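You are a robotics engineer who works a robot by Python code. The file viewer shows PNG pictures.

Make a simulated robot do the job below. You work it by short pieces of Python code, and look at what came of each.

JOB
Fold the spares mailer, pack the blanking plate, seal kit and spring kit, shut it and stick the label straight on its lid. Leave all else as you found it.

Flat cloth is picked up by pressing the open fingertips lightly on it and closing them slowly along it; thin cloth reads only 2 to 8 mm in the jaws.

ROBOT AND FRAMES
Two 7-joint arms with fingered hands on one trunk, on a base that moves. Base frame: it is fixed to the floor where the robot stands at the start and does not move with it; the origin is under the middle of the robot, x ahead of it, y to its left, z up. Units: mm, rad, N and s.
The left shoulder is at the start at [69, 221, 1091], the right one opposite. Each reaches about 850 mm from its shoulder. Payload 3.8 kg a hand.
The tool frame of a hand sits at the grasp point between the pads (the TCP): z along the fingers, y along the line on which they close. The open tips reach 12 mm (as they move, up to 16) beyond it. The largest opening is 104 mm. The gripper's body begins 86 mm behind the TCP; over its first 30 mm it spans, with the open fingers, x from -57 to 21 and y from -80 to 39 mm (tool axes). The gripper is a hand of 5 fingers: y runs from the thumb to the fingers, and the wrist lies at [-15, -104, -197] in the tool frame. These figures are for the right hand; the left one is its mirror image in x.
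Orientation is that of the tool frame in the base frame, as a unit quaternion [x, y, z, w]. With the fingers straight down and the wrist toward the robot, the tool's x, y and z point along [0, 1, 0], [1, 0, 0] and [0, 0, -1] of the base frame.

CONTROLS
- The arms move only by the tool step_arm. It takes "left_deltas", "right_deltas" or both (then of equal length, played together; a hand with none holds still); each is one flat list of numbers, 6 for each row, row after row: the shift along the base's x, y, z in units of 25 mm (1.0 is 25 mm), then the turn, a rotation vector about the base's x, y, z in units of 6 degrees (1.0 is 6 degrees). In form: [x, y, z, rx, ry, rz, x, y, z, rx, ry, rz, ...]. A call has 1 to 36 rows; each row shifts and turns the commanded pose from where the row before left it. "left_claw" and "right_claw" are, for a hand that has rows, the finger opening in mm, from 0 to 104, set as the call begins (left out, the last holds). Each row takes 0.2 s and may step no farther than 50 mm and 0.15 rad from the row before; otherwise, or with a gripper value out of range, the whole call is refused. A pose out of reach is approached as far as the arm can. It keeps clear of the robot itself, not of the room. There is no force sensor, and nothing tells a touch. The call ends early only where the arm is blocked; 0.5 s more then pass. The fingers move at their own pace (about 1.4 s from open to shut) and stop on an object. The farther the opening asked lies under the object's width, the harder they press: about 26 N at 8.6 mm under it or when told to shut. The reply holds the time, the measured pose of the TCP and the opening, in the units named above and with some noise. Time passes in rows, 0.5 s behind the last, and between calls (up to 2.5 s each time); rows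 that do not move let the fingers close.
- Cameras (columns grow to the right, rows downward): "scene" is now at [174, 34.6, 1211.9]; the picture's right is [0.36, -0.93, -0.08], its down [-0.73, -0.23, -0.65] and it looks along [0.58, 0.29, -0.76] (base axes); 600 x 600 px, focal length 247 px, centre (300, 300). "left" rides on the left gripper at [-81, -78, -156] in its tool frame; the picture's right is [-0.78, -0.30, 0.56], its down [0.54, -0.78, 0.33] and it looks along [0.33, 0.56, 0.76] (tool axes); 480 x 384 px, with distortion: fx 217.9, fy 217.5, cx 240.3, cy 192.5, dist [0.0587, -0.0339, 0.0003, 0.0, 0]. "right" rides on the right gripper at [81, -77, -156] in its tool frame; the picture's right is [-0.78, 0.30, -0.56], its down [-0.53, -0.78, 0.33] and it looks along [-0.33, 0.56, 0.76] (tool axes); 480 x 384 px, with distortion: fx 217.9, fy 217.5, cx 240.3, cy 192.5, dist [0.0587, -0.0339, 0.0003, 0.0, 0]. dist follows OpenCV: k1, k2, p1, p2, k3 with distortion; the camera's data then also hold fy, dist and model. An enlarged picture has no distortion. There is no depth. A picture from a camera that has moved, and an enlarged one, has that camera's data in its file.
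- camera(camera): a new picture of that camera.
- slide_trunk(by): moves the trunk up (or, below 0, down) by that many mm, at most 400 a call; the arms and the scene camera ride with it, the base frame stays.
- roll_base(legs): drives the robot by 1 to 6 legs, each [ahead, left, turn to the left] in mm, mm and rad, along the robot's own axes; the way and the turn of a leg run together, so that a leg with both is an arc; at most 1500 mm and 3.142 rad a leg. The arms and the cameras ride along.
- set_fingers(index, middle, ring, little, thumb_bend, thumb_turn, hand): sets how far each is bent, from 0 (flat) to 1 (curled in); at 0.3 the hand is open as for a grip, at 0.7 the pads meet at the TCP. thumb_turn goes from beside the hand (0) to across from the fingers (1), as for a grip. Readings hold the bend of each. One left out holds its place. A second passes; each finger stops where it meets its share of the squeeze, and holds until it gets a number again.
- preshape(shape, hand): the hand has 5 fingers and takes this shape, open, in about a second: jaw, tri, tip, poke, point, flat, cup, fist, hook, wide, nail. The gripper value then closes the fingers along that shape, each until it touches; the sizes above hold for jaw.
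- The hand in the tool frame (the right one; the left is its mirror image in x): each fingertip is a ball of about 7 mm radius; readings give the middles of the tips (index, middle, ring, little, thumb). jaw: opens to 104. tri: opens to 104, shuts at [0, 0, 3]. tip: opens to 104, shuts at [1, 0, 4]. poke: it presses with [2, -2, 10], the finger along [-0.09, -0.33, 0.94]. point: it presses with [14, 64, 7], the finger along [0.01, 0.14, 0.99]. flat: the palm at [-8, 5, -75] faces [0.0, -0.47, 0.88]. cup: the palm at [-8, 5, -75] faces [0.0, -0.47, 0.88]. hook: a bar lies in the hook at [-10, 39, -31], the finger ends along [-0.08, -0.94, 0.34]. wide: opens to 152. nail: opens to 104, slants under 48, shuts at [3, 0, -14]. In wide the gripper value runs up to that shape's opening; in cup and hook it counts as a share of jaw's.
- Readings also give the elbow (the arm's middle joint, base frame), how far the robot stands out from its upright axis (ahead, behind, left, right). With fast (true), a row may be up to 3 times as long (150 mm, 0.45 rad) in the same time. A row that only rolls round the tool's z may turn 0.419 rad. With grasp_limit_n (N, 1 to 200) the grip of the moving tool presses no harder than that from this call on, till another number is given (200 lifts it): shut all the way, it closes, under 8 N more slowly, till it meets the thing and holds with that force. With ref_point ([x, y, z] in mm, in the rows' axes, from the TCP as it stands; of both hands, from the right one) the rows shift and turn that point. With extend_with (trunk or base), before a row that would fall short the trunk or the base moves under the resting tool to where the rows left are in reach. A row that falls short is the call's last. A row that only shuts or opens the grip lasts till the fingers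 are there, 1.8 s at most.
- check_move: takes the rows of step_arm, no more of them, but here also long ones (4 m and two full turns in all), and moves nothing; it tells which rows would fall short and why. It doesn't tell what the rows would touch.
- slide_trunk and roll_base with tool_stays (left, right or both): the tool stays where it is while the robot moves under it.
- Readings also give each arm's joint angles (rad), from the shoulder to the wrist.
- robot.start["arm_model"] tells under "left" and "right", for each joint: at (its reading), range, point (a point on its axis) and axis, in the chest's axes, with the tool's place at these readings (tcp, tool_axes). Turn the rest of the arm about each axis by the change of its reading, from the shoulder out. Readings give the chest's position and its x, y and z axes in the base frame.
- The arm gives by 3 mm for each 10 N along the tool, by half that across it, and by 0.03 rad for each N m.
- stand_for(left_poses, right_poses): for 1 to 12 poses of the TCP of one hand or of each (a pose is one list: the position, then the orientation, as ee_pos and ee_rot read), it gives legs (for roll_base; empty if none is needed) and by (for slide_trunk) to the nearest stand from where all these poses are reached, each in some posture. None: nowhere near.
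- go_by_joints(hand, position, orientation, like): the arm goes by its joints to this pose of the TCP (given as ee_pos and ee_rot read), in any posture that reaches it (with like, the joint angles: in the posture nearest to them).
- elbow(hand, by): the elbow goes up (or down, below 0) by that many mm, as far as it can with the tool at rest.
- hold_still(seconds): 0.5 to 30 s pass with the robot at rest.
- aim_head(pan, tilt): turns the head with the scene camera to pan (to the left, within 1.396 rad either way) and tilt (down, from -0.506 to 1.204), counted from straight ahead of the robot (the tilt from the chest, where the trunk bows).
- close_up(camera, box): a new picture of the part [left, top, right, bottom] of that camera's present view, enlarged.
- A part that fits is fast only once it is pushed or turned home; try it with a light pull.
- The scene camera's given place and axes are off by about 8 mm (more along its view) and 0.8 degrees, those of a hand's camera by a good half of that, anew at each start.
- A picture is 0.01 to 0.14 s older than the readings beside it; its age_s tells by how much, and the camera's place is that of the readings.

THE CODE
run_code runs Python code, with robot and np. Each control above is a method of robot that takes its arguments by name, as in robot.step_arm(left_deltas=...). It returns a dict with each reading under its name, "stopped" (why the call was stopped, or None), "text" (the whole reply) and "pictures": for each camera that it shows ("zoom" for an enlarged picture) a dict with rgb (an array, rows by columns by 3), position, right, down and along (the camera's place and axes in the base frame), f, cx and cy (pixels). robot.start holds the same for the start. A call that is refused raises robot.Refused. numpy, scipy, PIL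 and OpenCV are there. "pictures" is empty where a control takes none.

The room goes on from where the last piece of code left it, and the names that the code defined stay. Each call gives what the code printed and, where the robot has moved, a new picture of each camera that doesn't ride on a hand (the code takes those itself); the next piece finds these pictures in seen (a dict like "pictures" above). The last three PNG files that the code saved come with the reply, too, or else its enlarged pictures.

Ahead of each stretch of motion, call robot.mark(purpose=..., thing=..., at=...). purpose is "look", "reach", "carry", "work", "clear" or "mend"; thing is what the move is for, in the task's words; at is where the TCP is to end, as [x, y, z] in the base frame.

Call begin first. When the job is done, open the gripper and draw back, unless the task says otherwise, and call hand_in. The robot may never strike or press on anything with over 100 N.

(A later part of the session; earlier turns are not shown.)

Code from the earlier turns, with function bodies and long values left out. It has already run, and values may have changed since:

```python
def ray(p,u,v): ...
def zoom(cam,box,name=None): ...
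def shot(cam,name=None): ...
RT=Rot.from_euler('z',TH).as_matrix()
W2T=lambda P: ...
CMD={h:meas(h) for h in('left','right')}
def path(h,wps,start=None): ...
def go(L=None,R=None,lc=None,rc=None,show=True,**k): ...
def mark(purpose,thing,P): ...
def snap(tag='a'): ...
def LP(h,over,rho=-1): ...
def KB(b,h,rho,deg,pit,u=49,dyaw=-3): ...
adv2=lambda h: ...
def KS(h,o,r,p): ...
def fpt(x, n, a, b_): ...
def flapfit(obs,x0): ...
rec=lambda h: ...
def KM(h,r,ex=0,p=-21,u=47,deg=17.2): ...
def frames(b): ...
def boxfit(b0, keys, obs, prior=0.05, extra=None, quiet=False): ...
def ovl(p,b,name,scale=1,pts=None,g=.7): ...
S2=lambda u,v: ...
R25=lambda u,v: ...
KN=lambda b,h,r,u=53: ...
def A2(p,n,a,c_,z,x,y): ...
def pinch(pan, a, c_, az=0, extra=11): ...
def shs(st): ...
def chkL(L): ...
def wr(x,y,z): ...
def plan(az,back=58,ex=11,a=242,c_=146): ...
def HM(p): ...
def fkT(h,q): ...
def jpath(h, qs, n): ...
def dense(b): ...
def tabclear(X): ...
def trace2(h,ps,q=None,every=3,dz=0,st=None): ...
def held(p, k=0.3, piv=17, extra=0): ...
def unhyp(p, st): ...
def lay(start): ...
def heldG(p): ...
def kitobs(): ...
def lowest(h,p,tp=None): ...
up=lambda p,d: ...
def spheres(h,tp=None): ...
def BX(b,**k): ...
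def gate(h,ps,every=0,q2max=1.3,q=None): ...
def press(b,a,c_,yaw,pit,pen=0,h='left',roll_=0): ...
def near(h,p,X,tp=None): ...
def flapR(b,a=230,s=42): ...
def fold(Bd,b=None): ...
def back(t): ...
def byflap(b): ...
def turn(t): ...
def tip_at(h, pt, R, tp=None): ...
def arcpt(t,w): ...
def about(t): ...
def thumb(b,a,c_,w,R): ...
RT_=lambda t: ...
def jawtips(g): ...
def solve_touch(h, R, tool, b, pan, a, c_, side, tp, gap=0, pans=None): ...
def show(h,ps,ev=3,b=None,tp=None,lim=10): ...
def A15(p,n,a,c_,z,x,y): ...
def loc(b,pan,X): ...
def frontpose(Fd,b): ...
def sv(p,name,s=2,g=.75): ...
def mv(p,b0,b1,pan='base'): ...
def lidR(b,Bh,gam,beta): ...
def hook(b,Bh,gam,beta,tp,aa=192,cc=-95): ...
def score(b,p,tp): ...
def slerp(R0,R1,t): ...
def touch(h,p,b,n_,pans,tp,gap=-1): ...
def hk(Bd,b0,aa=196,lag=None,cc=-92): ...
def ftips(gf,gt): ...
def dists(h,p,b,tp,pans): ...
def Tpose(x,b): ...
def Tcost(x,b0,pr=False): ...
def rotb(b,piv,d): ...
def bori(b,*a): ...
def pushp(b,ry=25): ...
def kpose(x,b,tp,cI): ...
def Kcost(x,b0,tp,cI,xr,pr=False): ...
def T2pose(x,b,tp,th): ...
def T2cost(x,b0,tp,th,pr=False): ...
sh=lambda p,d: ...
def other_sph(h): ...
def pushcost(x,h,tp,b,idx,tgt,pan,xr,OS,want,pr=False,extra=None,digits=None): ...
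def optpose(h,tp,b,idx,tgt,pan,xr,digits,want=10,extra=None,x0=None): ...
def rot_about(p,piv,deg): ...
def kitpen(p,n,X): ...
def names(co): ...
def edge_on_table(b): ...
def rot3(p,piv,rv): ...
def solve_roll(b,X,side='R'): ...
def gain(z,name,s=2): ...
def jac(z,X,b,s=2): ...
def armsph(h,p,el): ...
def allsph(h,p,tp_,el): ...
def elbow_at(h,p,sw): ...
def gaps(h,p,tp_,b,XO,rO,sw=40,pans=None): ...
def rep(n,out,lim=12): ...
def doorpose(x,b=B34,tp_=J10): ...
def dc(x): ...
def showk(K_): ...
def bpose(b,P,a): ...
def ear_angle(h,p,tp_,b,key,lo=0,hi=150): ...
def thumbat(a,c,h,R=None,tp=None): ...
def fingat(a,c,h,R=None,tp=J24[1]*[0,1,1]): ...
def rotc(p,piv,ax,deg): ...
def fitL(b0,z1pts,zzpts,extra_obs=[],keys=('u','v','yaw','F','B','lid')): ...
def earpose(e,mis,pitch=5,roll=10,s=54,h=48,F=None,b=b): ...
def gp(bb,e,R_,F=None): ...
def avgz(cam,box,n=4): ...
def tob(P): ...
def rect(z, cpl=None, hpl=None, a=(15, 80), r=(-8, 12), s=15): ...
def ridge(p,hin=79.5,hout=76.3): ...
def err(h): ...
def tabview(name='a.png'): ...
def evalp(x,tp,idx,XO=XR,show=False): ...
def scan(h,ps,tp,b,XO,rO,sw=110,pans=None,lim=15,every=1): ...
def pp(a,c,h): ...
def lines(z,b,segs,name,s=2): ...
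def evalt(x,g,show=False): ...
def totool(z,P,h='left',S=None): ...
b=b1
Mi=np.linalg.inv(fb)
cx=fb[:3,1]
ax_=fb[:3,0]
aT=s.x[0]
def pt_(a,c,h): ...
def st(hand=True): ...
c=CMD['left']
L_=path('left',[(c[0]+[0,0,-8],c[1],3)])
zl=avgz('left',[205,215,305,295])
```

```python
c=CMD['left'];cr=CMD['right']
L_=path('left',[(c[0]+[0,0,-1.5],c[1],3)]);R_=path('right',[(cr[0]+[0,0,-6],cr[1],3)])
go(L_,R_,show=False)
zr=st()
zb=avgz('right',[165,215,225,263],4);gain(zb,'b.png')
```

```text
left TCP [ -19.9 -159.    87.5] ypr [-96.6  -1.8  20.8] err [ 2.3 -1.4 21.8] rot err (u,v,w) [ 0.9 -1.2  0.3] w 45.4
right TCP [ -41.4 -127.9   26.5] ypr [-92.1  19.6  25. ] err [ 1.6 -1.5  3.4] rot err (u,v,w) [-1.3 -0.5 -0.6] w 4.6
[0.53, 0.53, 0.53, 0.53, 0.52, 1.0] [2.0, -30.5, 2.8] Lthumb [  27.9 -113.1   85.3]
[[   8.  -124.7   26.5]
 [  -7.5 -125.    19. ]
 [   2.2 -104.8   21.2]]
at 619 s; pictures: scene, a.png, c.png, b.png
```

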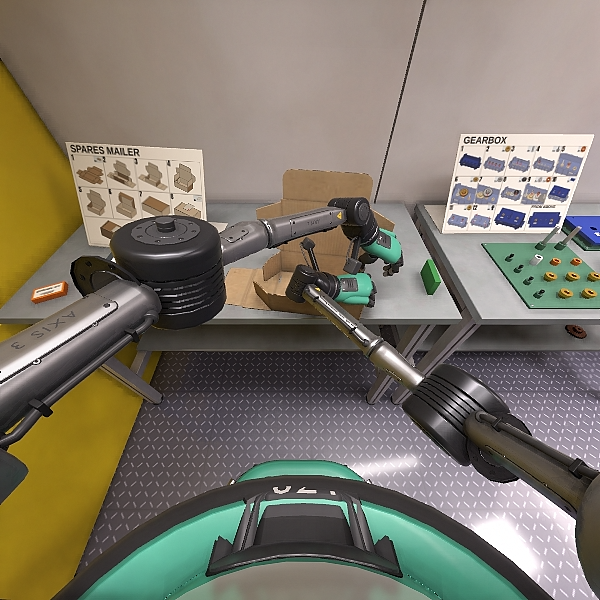

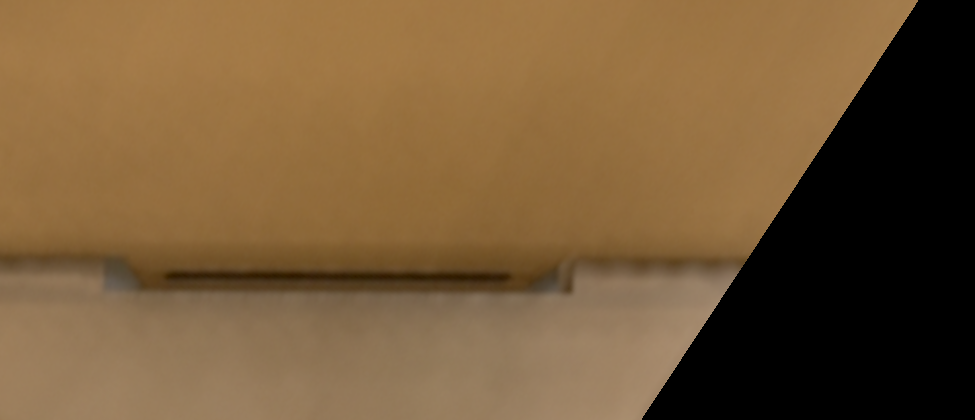

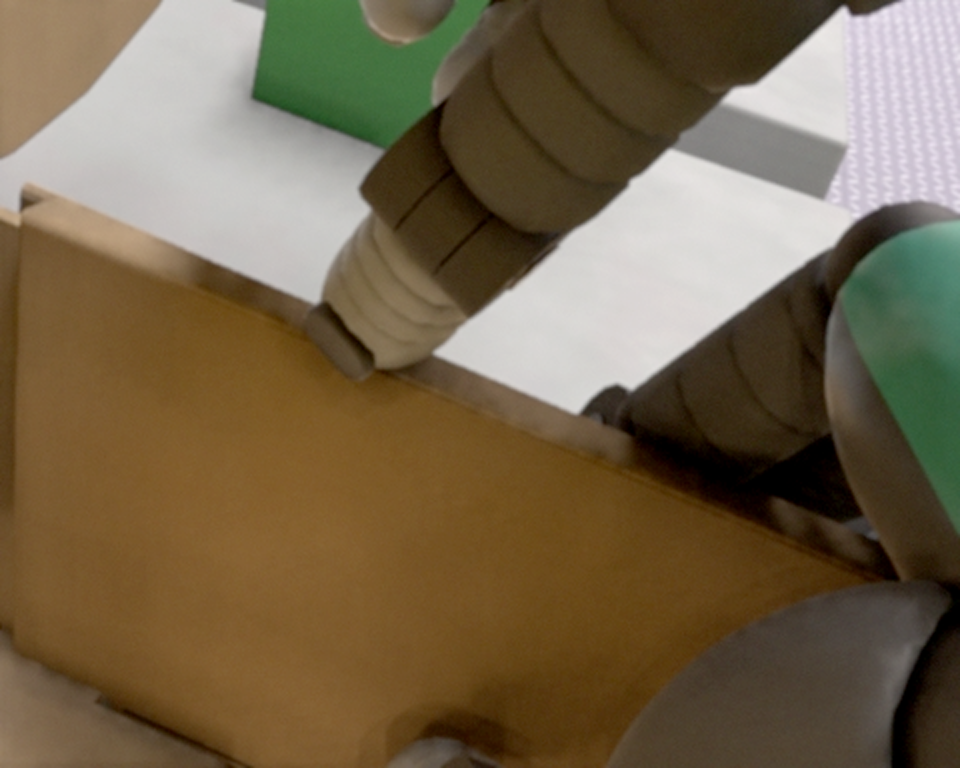

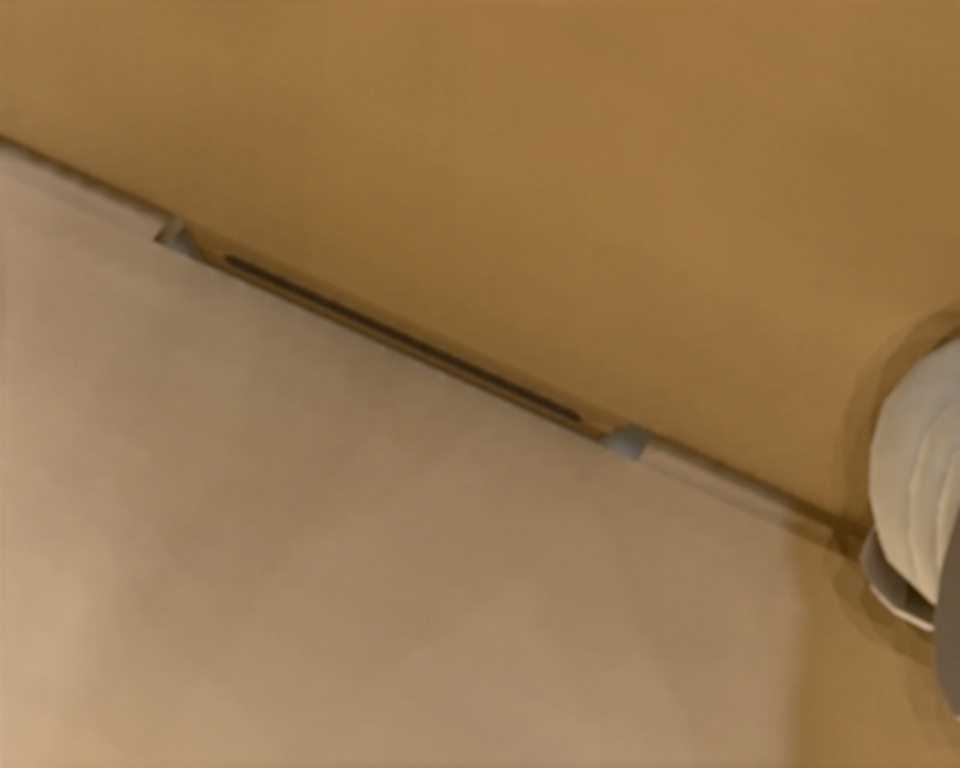

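```python
cr=CMD['right']
R_=path('right',[(cr[0]+[0,0,9],cr[1],1),(cr[0]+[0,0,10],cr[1],2)])
mark('clear','mailer: right wall',cr[0]+[0,0,10])
go(None,R_,rc=30,grasp_limit_n=200,show=False)
zr=st()
zb=avgz('right',[165,215,225,263],4);gain(zb,'b.png')
```

```text
left TCP [ -19.4 -159.2   86.5] ypr [-96.7  -1.6  20.7] err [ 2.7 -1.6 20.8] rot err (u,v,w) [ 0.8 -1.   0.2] w 43.9
right TCP [ -40.9 -127.3   29.9] ypr [-92.3  19.7  25.1] err [ 2.  -0.9 -3.2] rot err (u,v,w) [-1.4 -0.6 -0.7] w 31.5
[0.53, 0.53, 0.53, 0.53, 0.54, 1.0] [0.8, -28.9, 3.2] Lthumb [  27.6 -114.8   83.4]
[[   9.3 -135.2   34.7]
 [  -5.6 -138.9   28.5]
 [  -0.7  -94.2   18.2]]
at 620 s; pictures: scene, a.png, c.png, b.png
```

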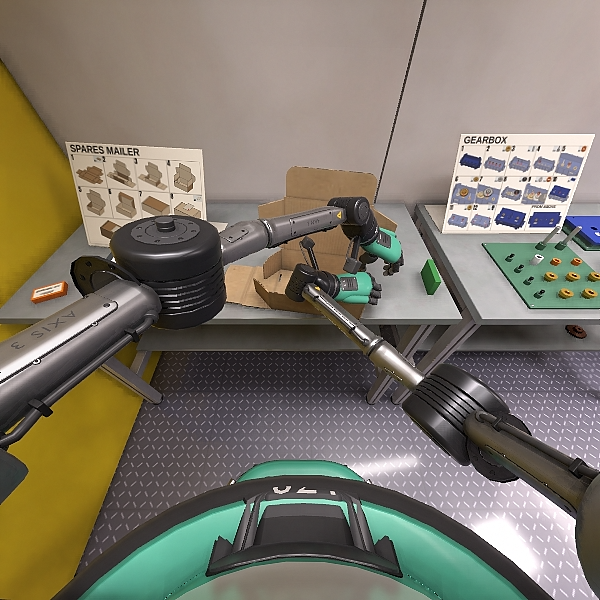

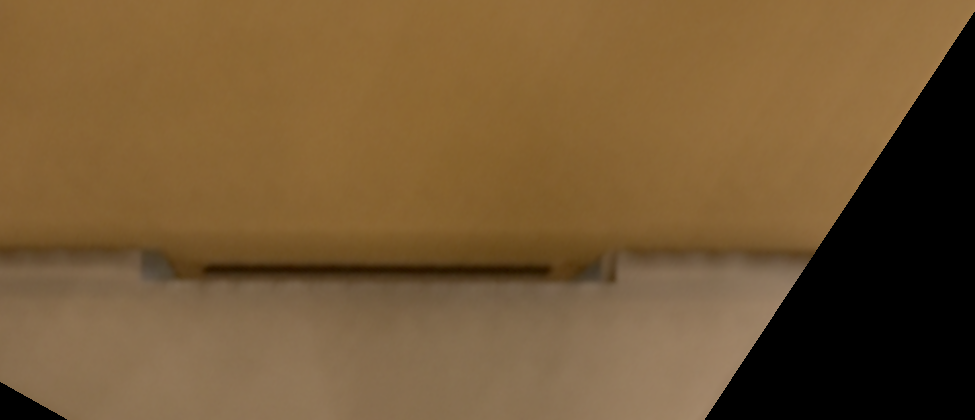

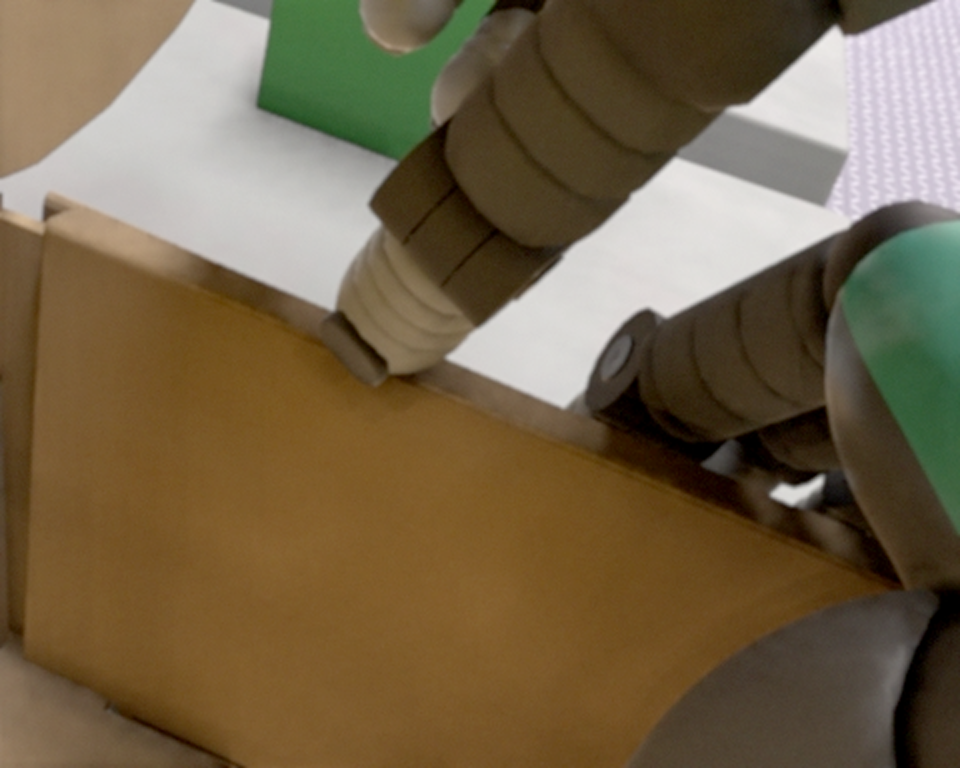

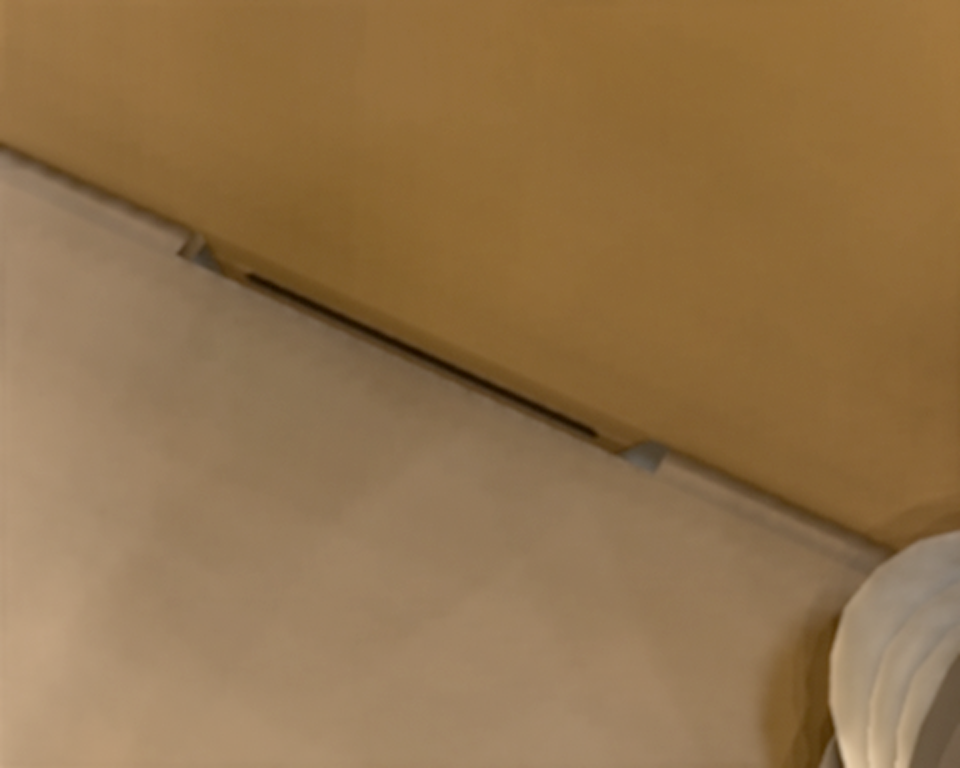

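```python
c=CMD['left']
L_=path('left',[(c[0]+[0,0,19],c[1],2),(c[0]+cx*6-ax_*4+[0,0,42],c[1],1)])
mark('clear','mailer: top of the right wall',L_[-1][0])
go(L_,None,show=False)
zr=st()
zb=avgz('right',[165,215,225,263],4);gain(zb,'b.png')
```

```text
left TCP [ -22.3 -154.3  110. ] ypr [-97.1  -0.3  19.8] err [ 3.  -3.2  2.3] rot err (u,v,w) [-0.5 -0.  -0.2] w 43.2
right TCP [ -37.7 -126.7   27.3] ypr [-92.1  19.5  24.6] err [ 5.3 -0.3 -5.8] rot err (u,v,w) [-1.2 -0.2 -0.6] w 31.5
[0.53, 0.53, 0.53, 0.53, 0.54, 0.97] [-5.5, -28.4, 2.9] Lthumb [  18.2 -111.   104.3]
[[  12.5 -134.2   32. ]
 [  -2.5 -137.9   25.9]
 [   2.3  -93.1   15.6]]
at 621 s; pictures: scene, a.png, c.png, b.png
```

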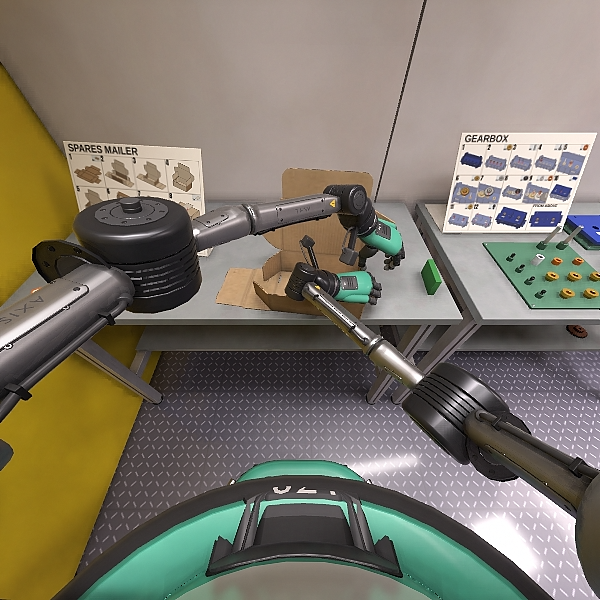

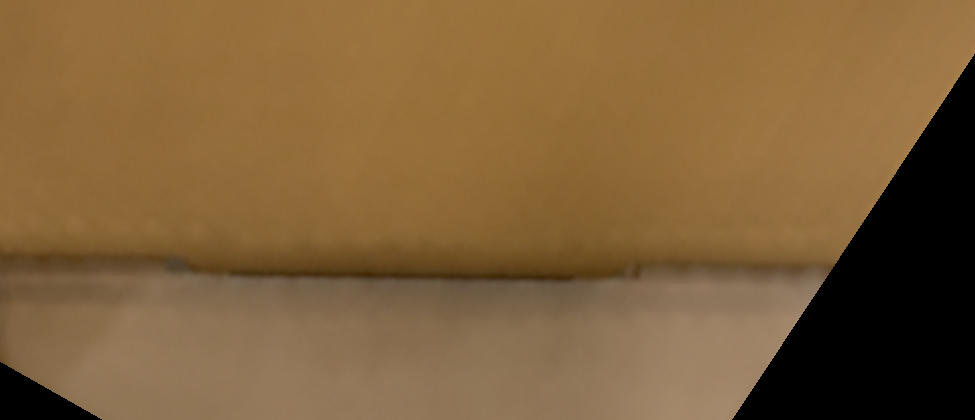

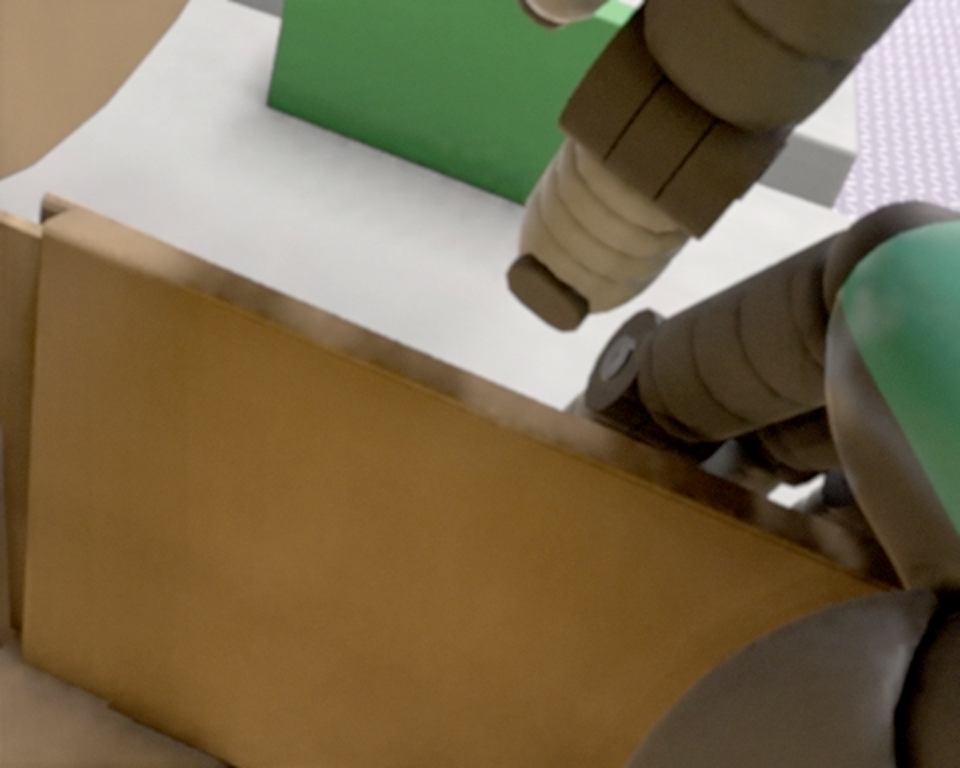

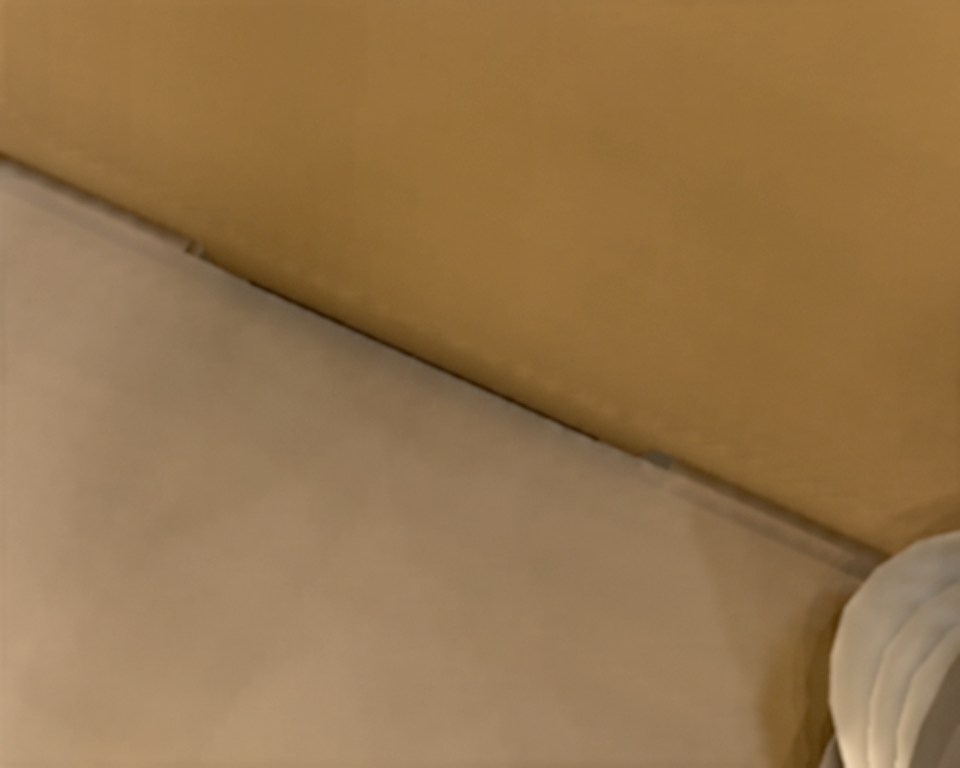

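```python
z1=avgz('right',[150,140,190,172],5);gain(z1,'a.png')
pl=shot('left');sv(pl,'b.png',2)
zz=zoom('scene',[170,170,430,430]);sv(zz,'c.png',2)
print(tob(W2T(z1['position'])),tob(W2T(pl['position'])))
```

```text
[[ -2.9  17.1 169.7]] [[-111.2  -63.8  230.9]]
at 621 s; pictures: a.png, b.png, c.png
```

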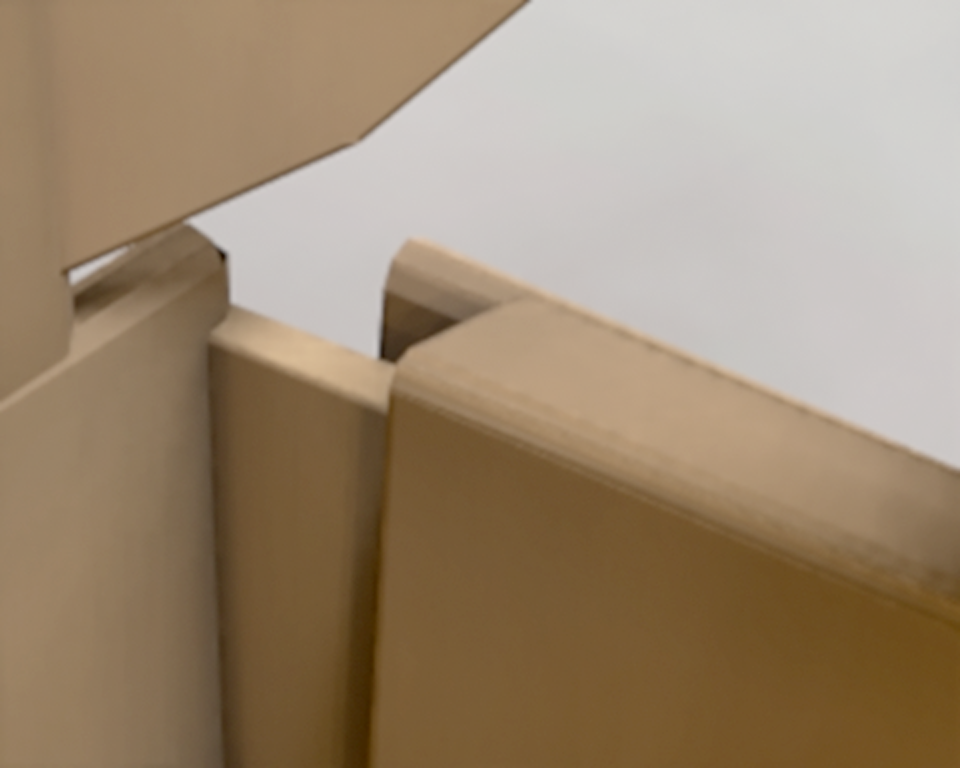

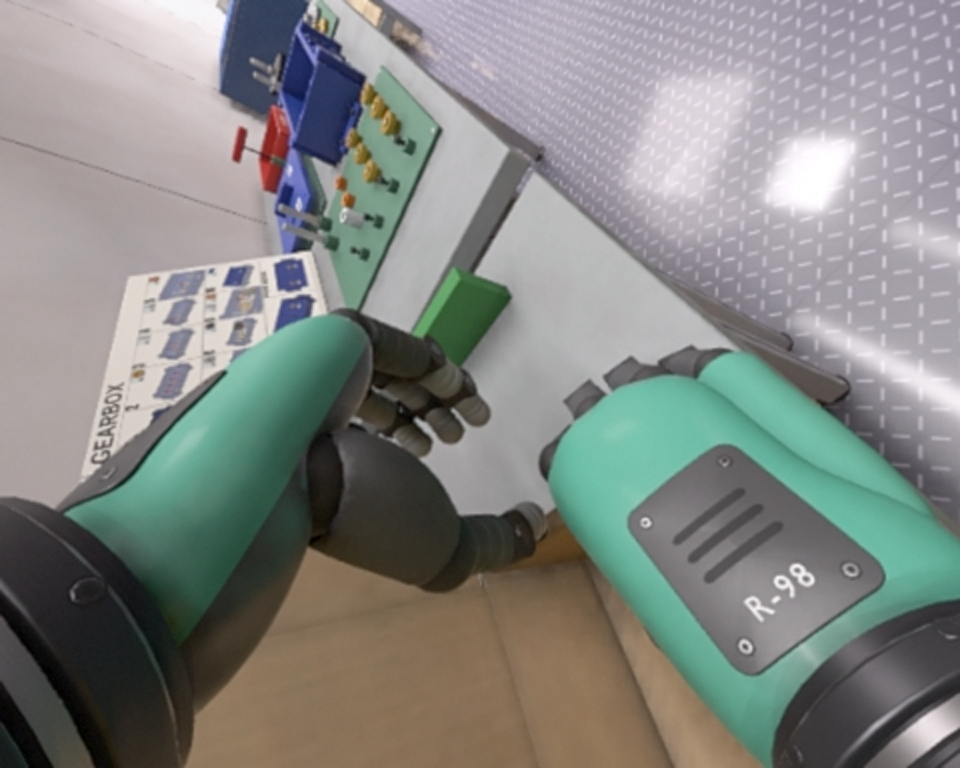

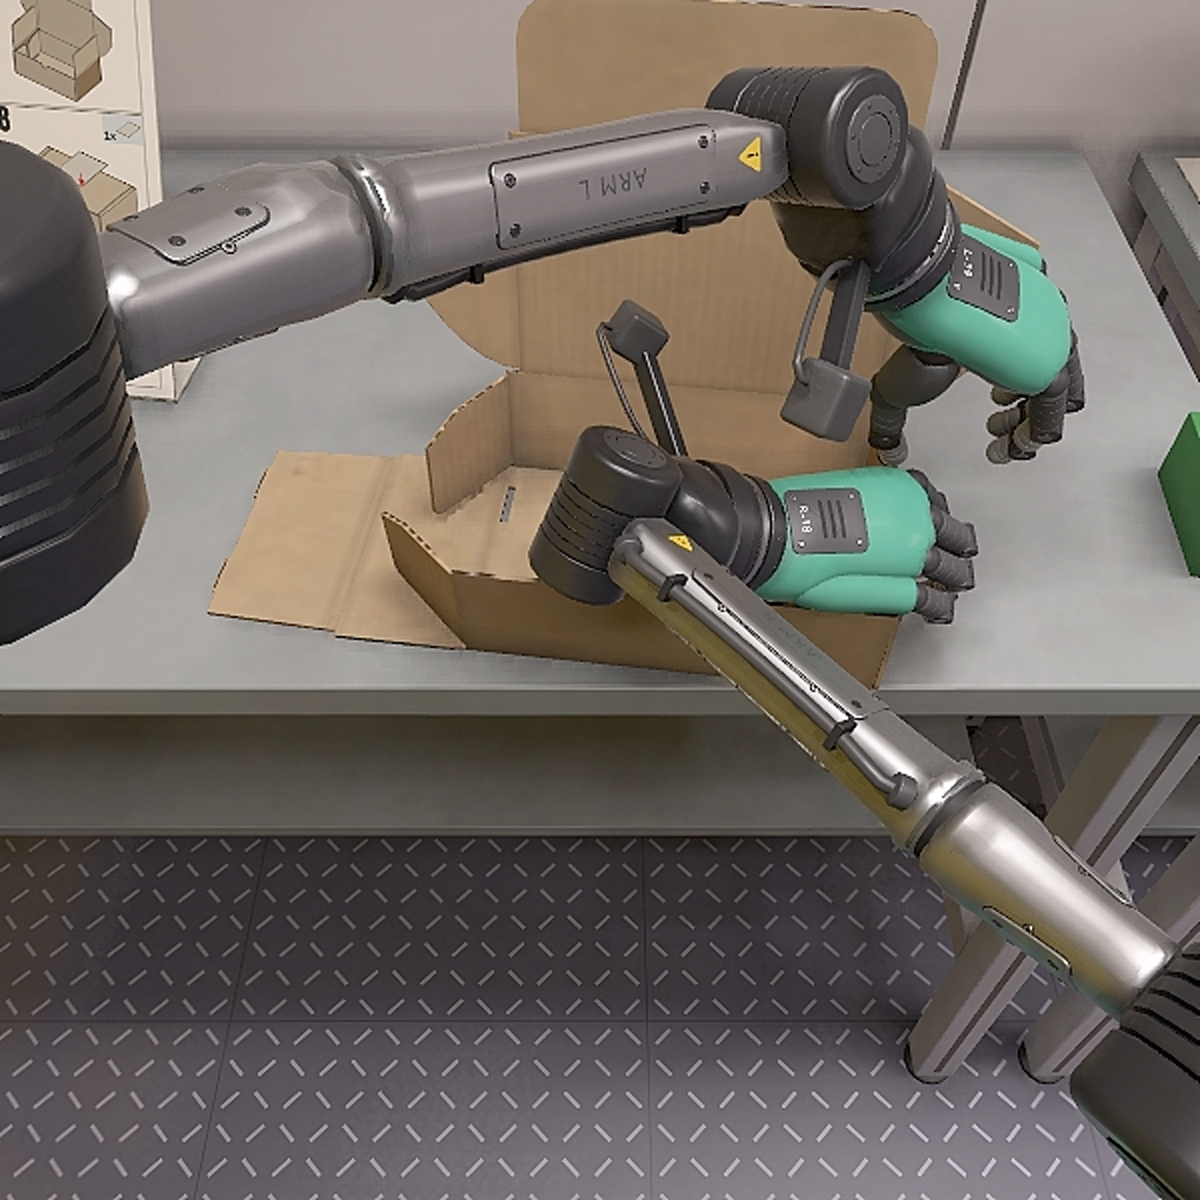

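```python
def onplane(z,x,y,axis,val):
    o_,d_=ray(z,x,y);o_=tob(W2T(o_))[0];d_=Mi[:3,:3]@(RT.T@d_);t=(val-o_[axis])/d_[axis];return o_+t*d_
for a0 in(74.5,):
    P=onplane(z1,408/2,348/2,0,a0);Q=onplane(z1,520/2,297/2,0,a0);print(P.round(1),Q.round(1),np.degrees(np.arctan2(P[2]-Q[2],P[1]-Q[1])))
    print(onplane(z1,392/2,395/2,0,a0).round(1))
P=onplane(z1,70/2,358/2,0,84);Q=onplane(z1,222/2,262/2,0,84);print(P.round(1),Q.round(1),np.degrees(np.arctan2(P[2]-Q[2],P[1]-Q[1])))
print(onplane(z1,412/2,240/2,0,78.5).round(1))
ps=zoom('scene',[62,138,212,258]);sv(ps,'a.png',2)
```

```text
[  74.5 -111.5   77. ] [  74.5 -118.    76. ] 8.66680870860115
[  74.5 -110.8   75.6]
[  84.  -107.9   74.1] [  84.  -115.8   74.1] -0.4029421516353357
[  78.5 -117.9   76.5]
at 621 s; pictures: a.png
```

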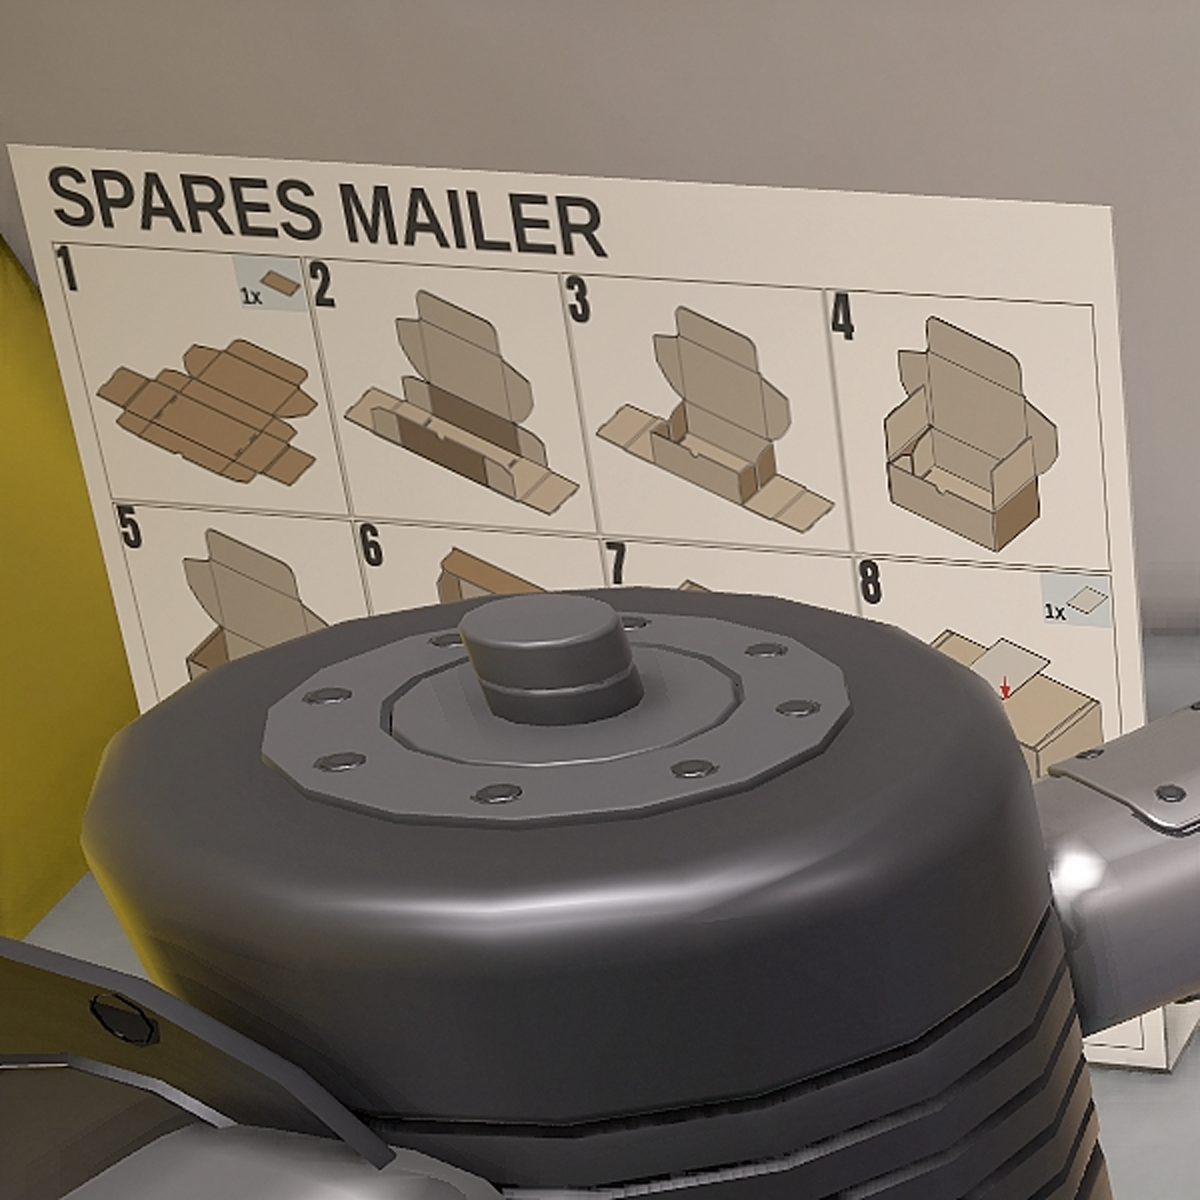

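```python
c=CMD['left']
L_=path('left',[(c[0]-cx*3.5+ax_*4+[0,0,-17],c[1],2)])
mark('work','mailer: press the right wall top home',L_[-1][0]-[0,0,8])
go(L_,None,show=False)
zr=st()
zl=avgz('left',[205,215,305,295]);lines(zl,b,[((0,-118.3,76),(77,-118.3,76)),((0,-110.2,77),(73,-110.2,77)),((aT,-112,77),(aT,-112,100))],'b.png')
```

```text
left TCP [ -18.4 -157.1   92. ] ypr [-97.1  -0.2  19.8] err [ 3.4 -2.   1.3] rot err (u,v,w) [-0.6  0.  -0.2] w 43.7
right TCP [ -37.7 -126.8   27.1] ypr [-92.1  19.5  24.6] err [ 5.2 -0.4 -6. ] rot err (u,v,w) [-1.2 -0.2 -0.6] w 31.5
[0.53, 0.53, 0.53, 0.53, 0.54, 1.0] [0.4, -30.6, 2.5] Lthumb [  27.8 -111.    88.6]
[[  12.5 -134.3   31.8]
 [  -2.5 -138.    25.7]
 [   2.3  -93.2   15.4]]
at 622 s; pictures: scene, a.png, c.png, b.png
```

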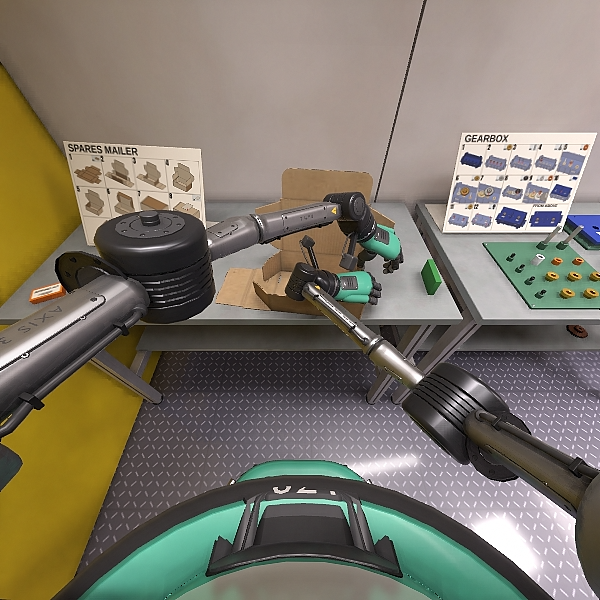

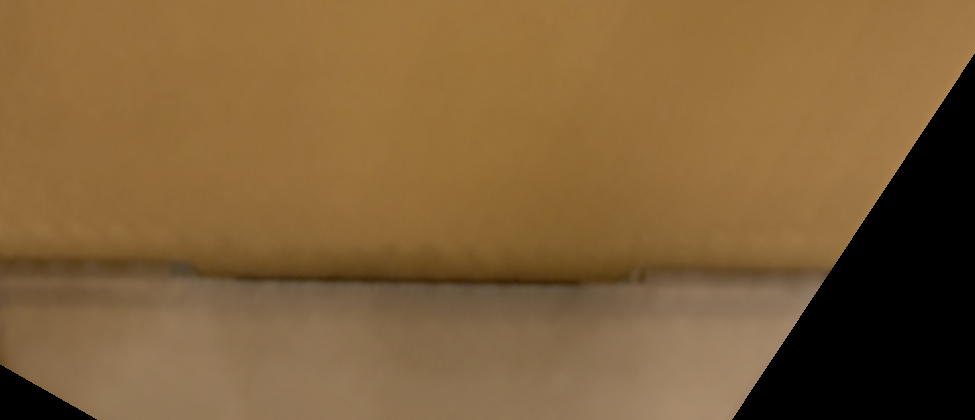

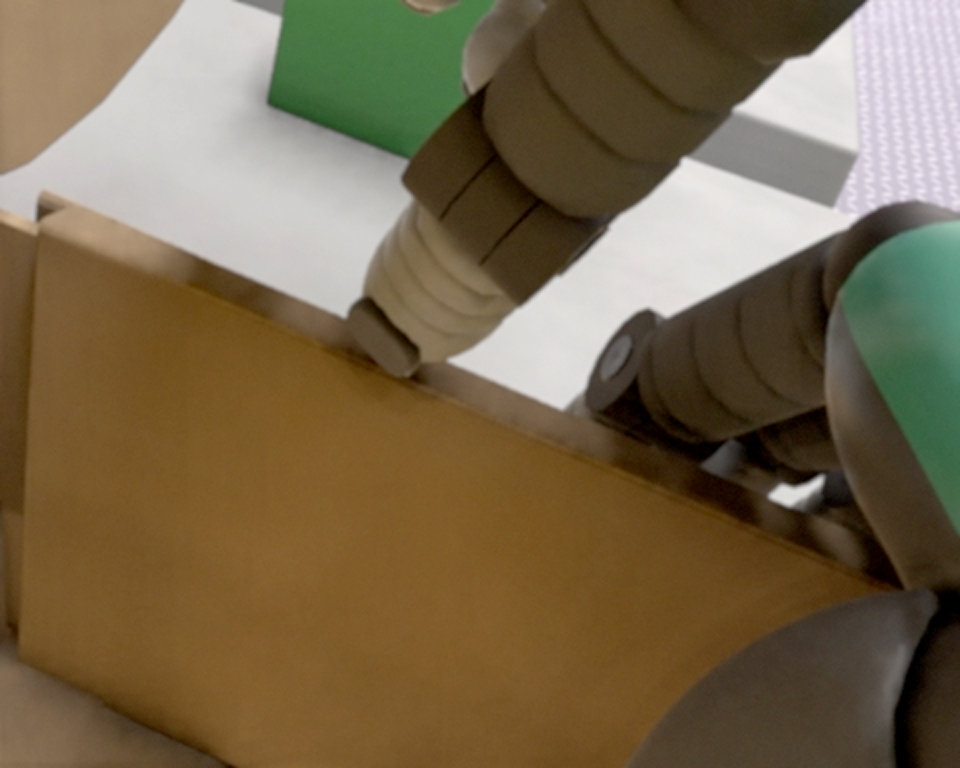

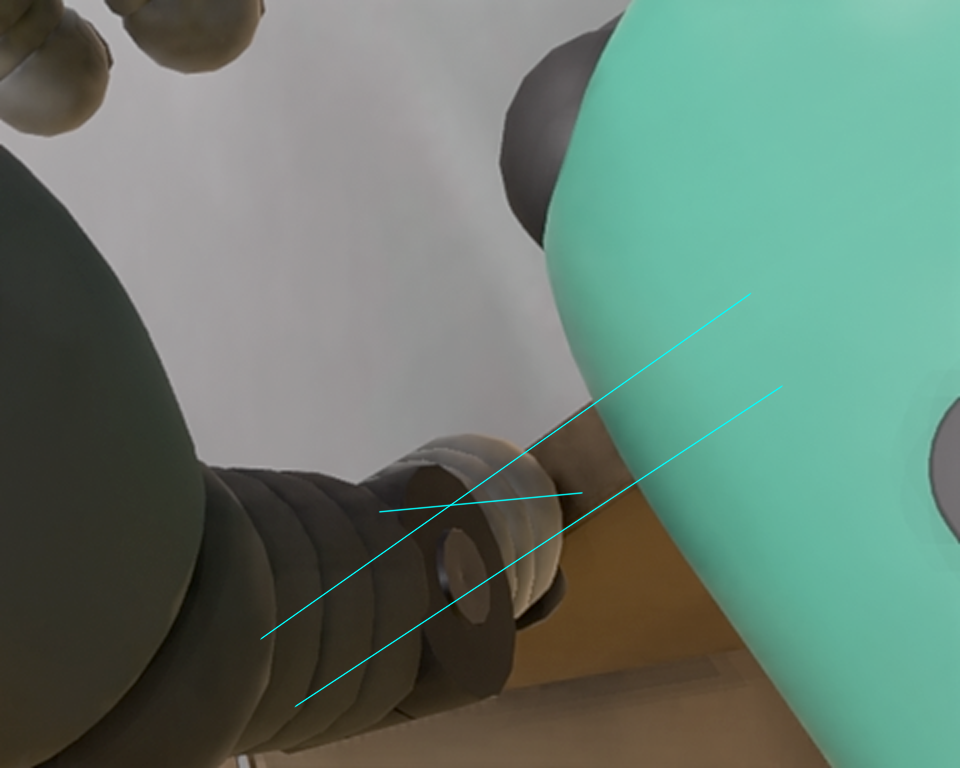

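```python
c=CMD['left']
L_=path('left',[(c[0]-cx*1.2+[0,0,-5],c[1],2),(c[0]-cx*1.4+[0,0,-22],c[1],3)])
go(L_,None,show=False)
zr=st()
z1=avgz('right',[150,140,190,172],5);gain(z1,'b.png')
```

```text
left TCP [ -20.8 -159.3   83.8] ypr [-96.7  -0.8  20.4] err [ 1.2 -2.8 15.1] rot err (u,v,w) [ 0.  -0.6  0.3] w 46.6
right TCP [ -39.7 -128.6   27.3] ypr [-92.1  19.4  25. ] err [ 3.3 -2.2 -5.8] rot err (u,v,w) [-1.1 -0.5 -0.6] w 31.5
[0.53, 0.53, 0.53, 0.53, 0.5, 1.0] [6.2, -31.5, 1.5] Lthumb [  30.6 -112.4   83.8]
[[  10.8 -136.3   32. ]
 [  -4.2 -140.    25.8]
 [   0.6  -95.2   15.6]]
at 624 s; pictures: scene, a.png, c.png, b.png
```

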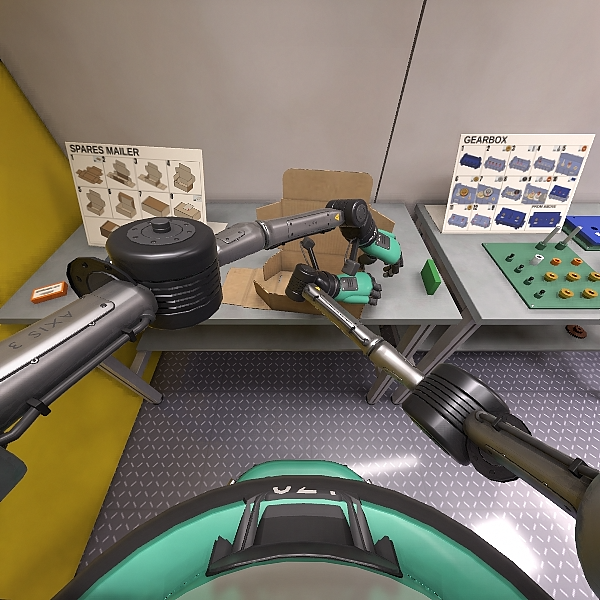

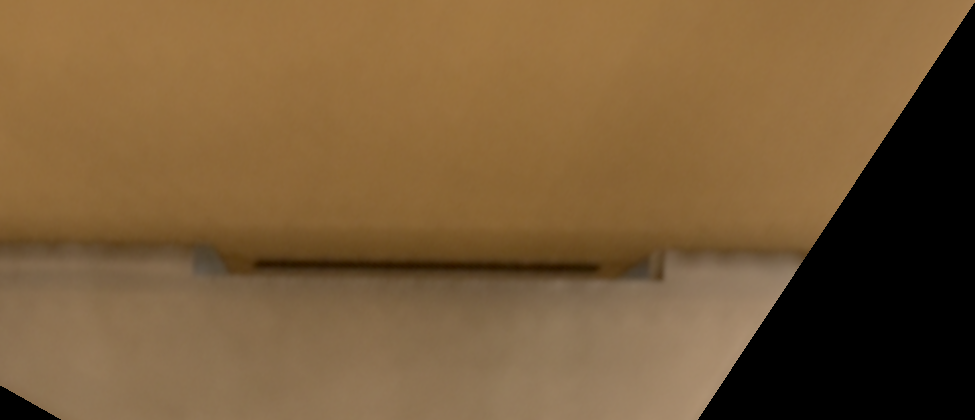

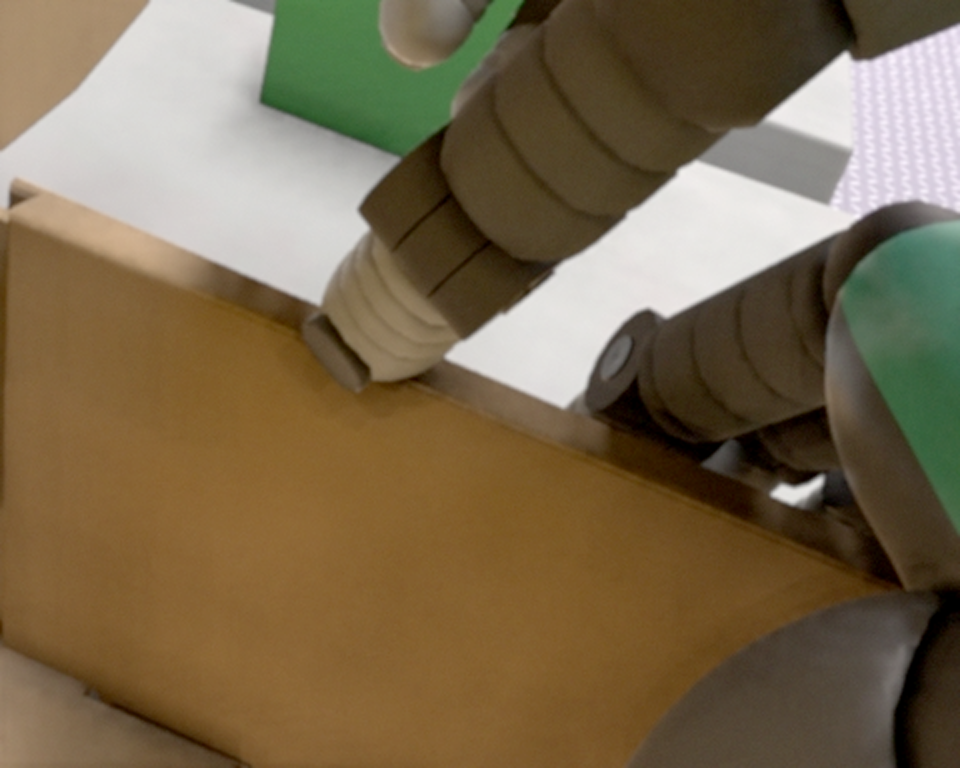

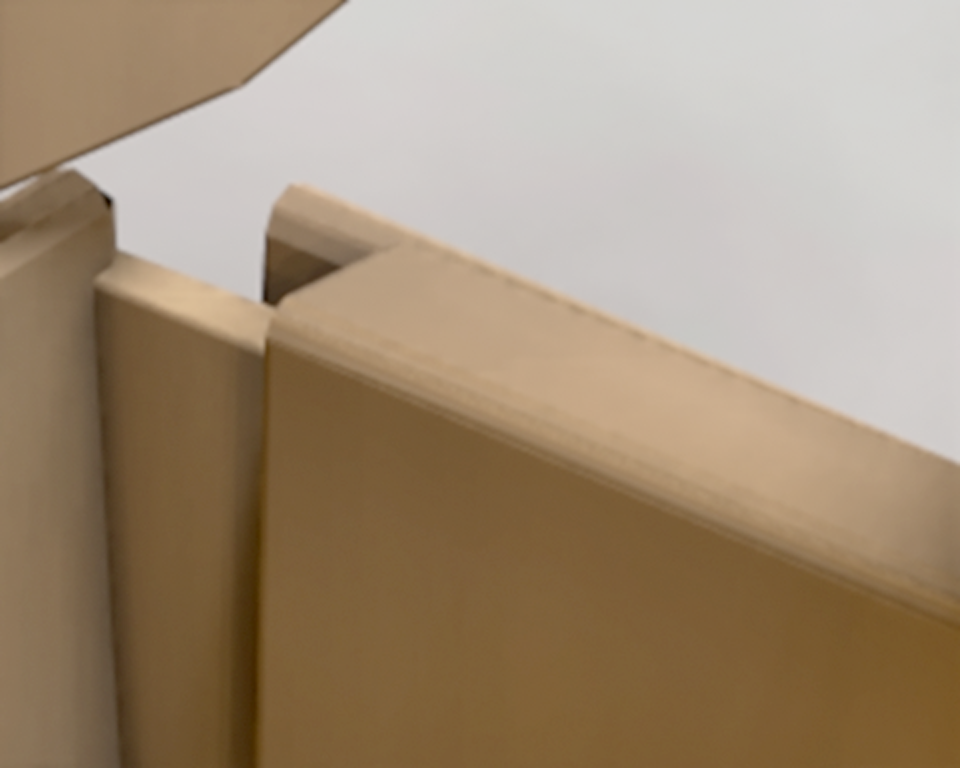

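```python
c=CMD['left']
L_=path('left',[(c[0]+[0,0,-7],c[1],2)])
go(L_,None,show=False)
zr=st()
z1=avgz('right',[150,140,190,172],5);gain(z1,'b.png')
```

```text
left TCP [ -18.9 -159.2   83.9] ypr [-96.6  -1.5  20.9] err [ 3.1 -2.7 22.2] rot err (u,v,w) [ 0.6 -1.2  0.3] w 46.8
right TCP [ -41.2 -127.4   28.7] ypr [-92.1  19.4  25. ] err [ 1.8 -1.  -4.4] rot err (u,v,w) [-1.1 -0.5 -0.6] w 31.5
[0.53, 0.53, 0.53, 0.53, 0.51, 1.0] [3.3, -32.4, 3.0] Lthumb [  30.2 -111.2   81.9]
[[   9.1 -135.4   33.4]
 [  -5.8 -139.1   27.2]
 [  -1.   -94.3   17. ]]
at 625 s; pictures: scene, a.png, c.png, b.png
```

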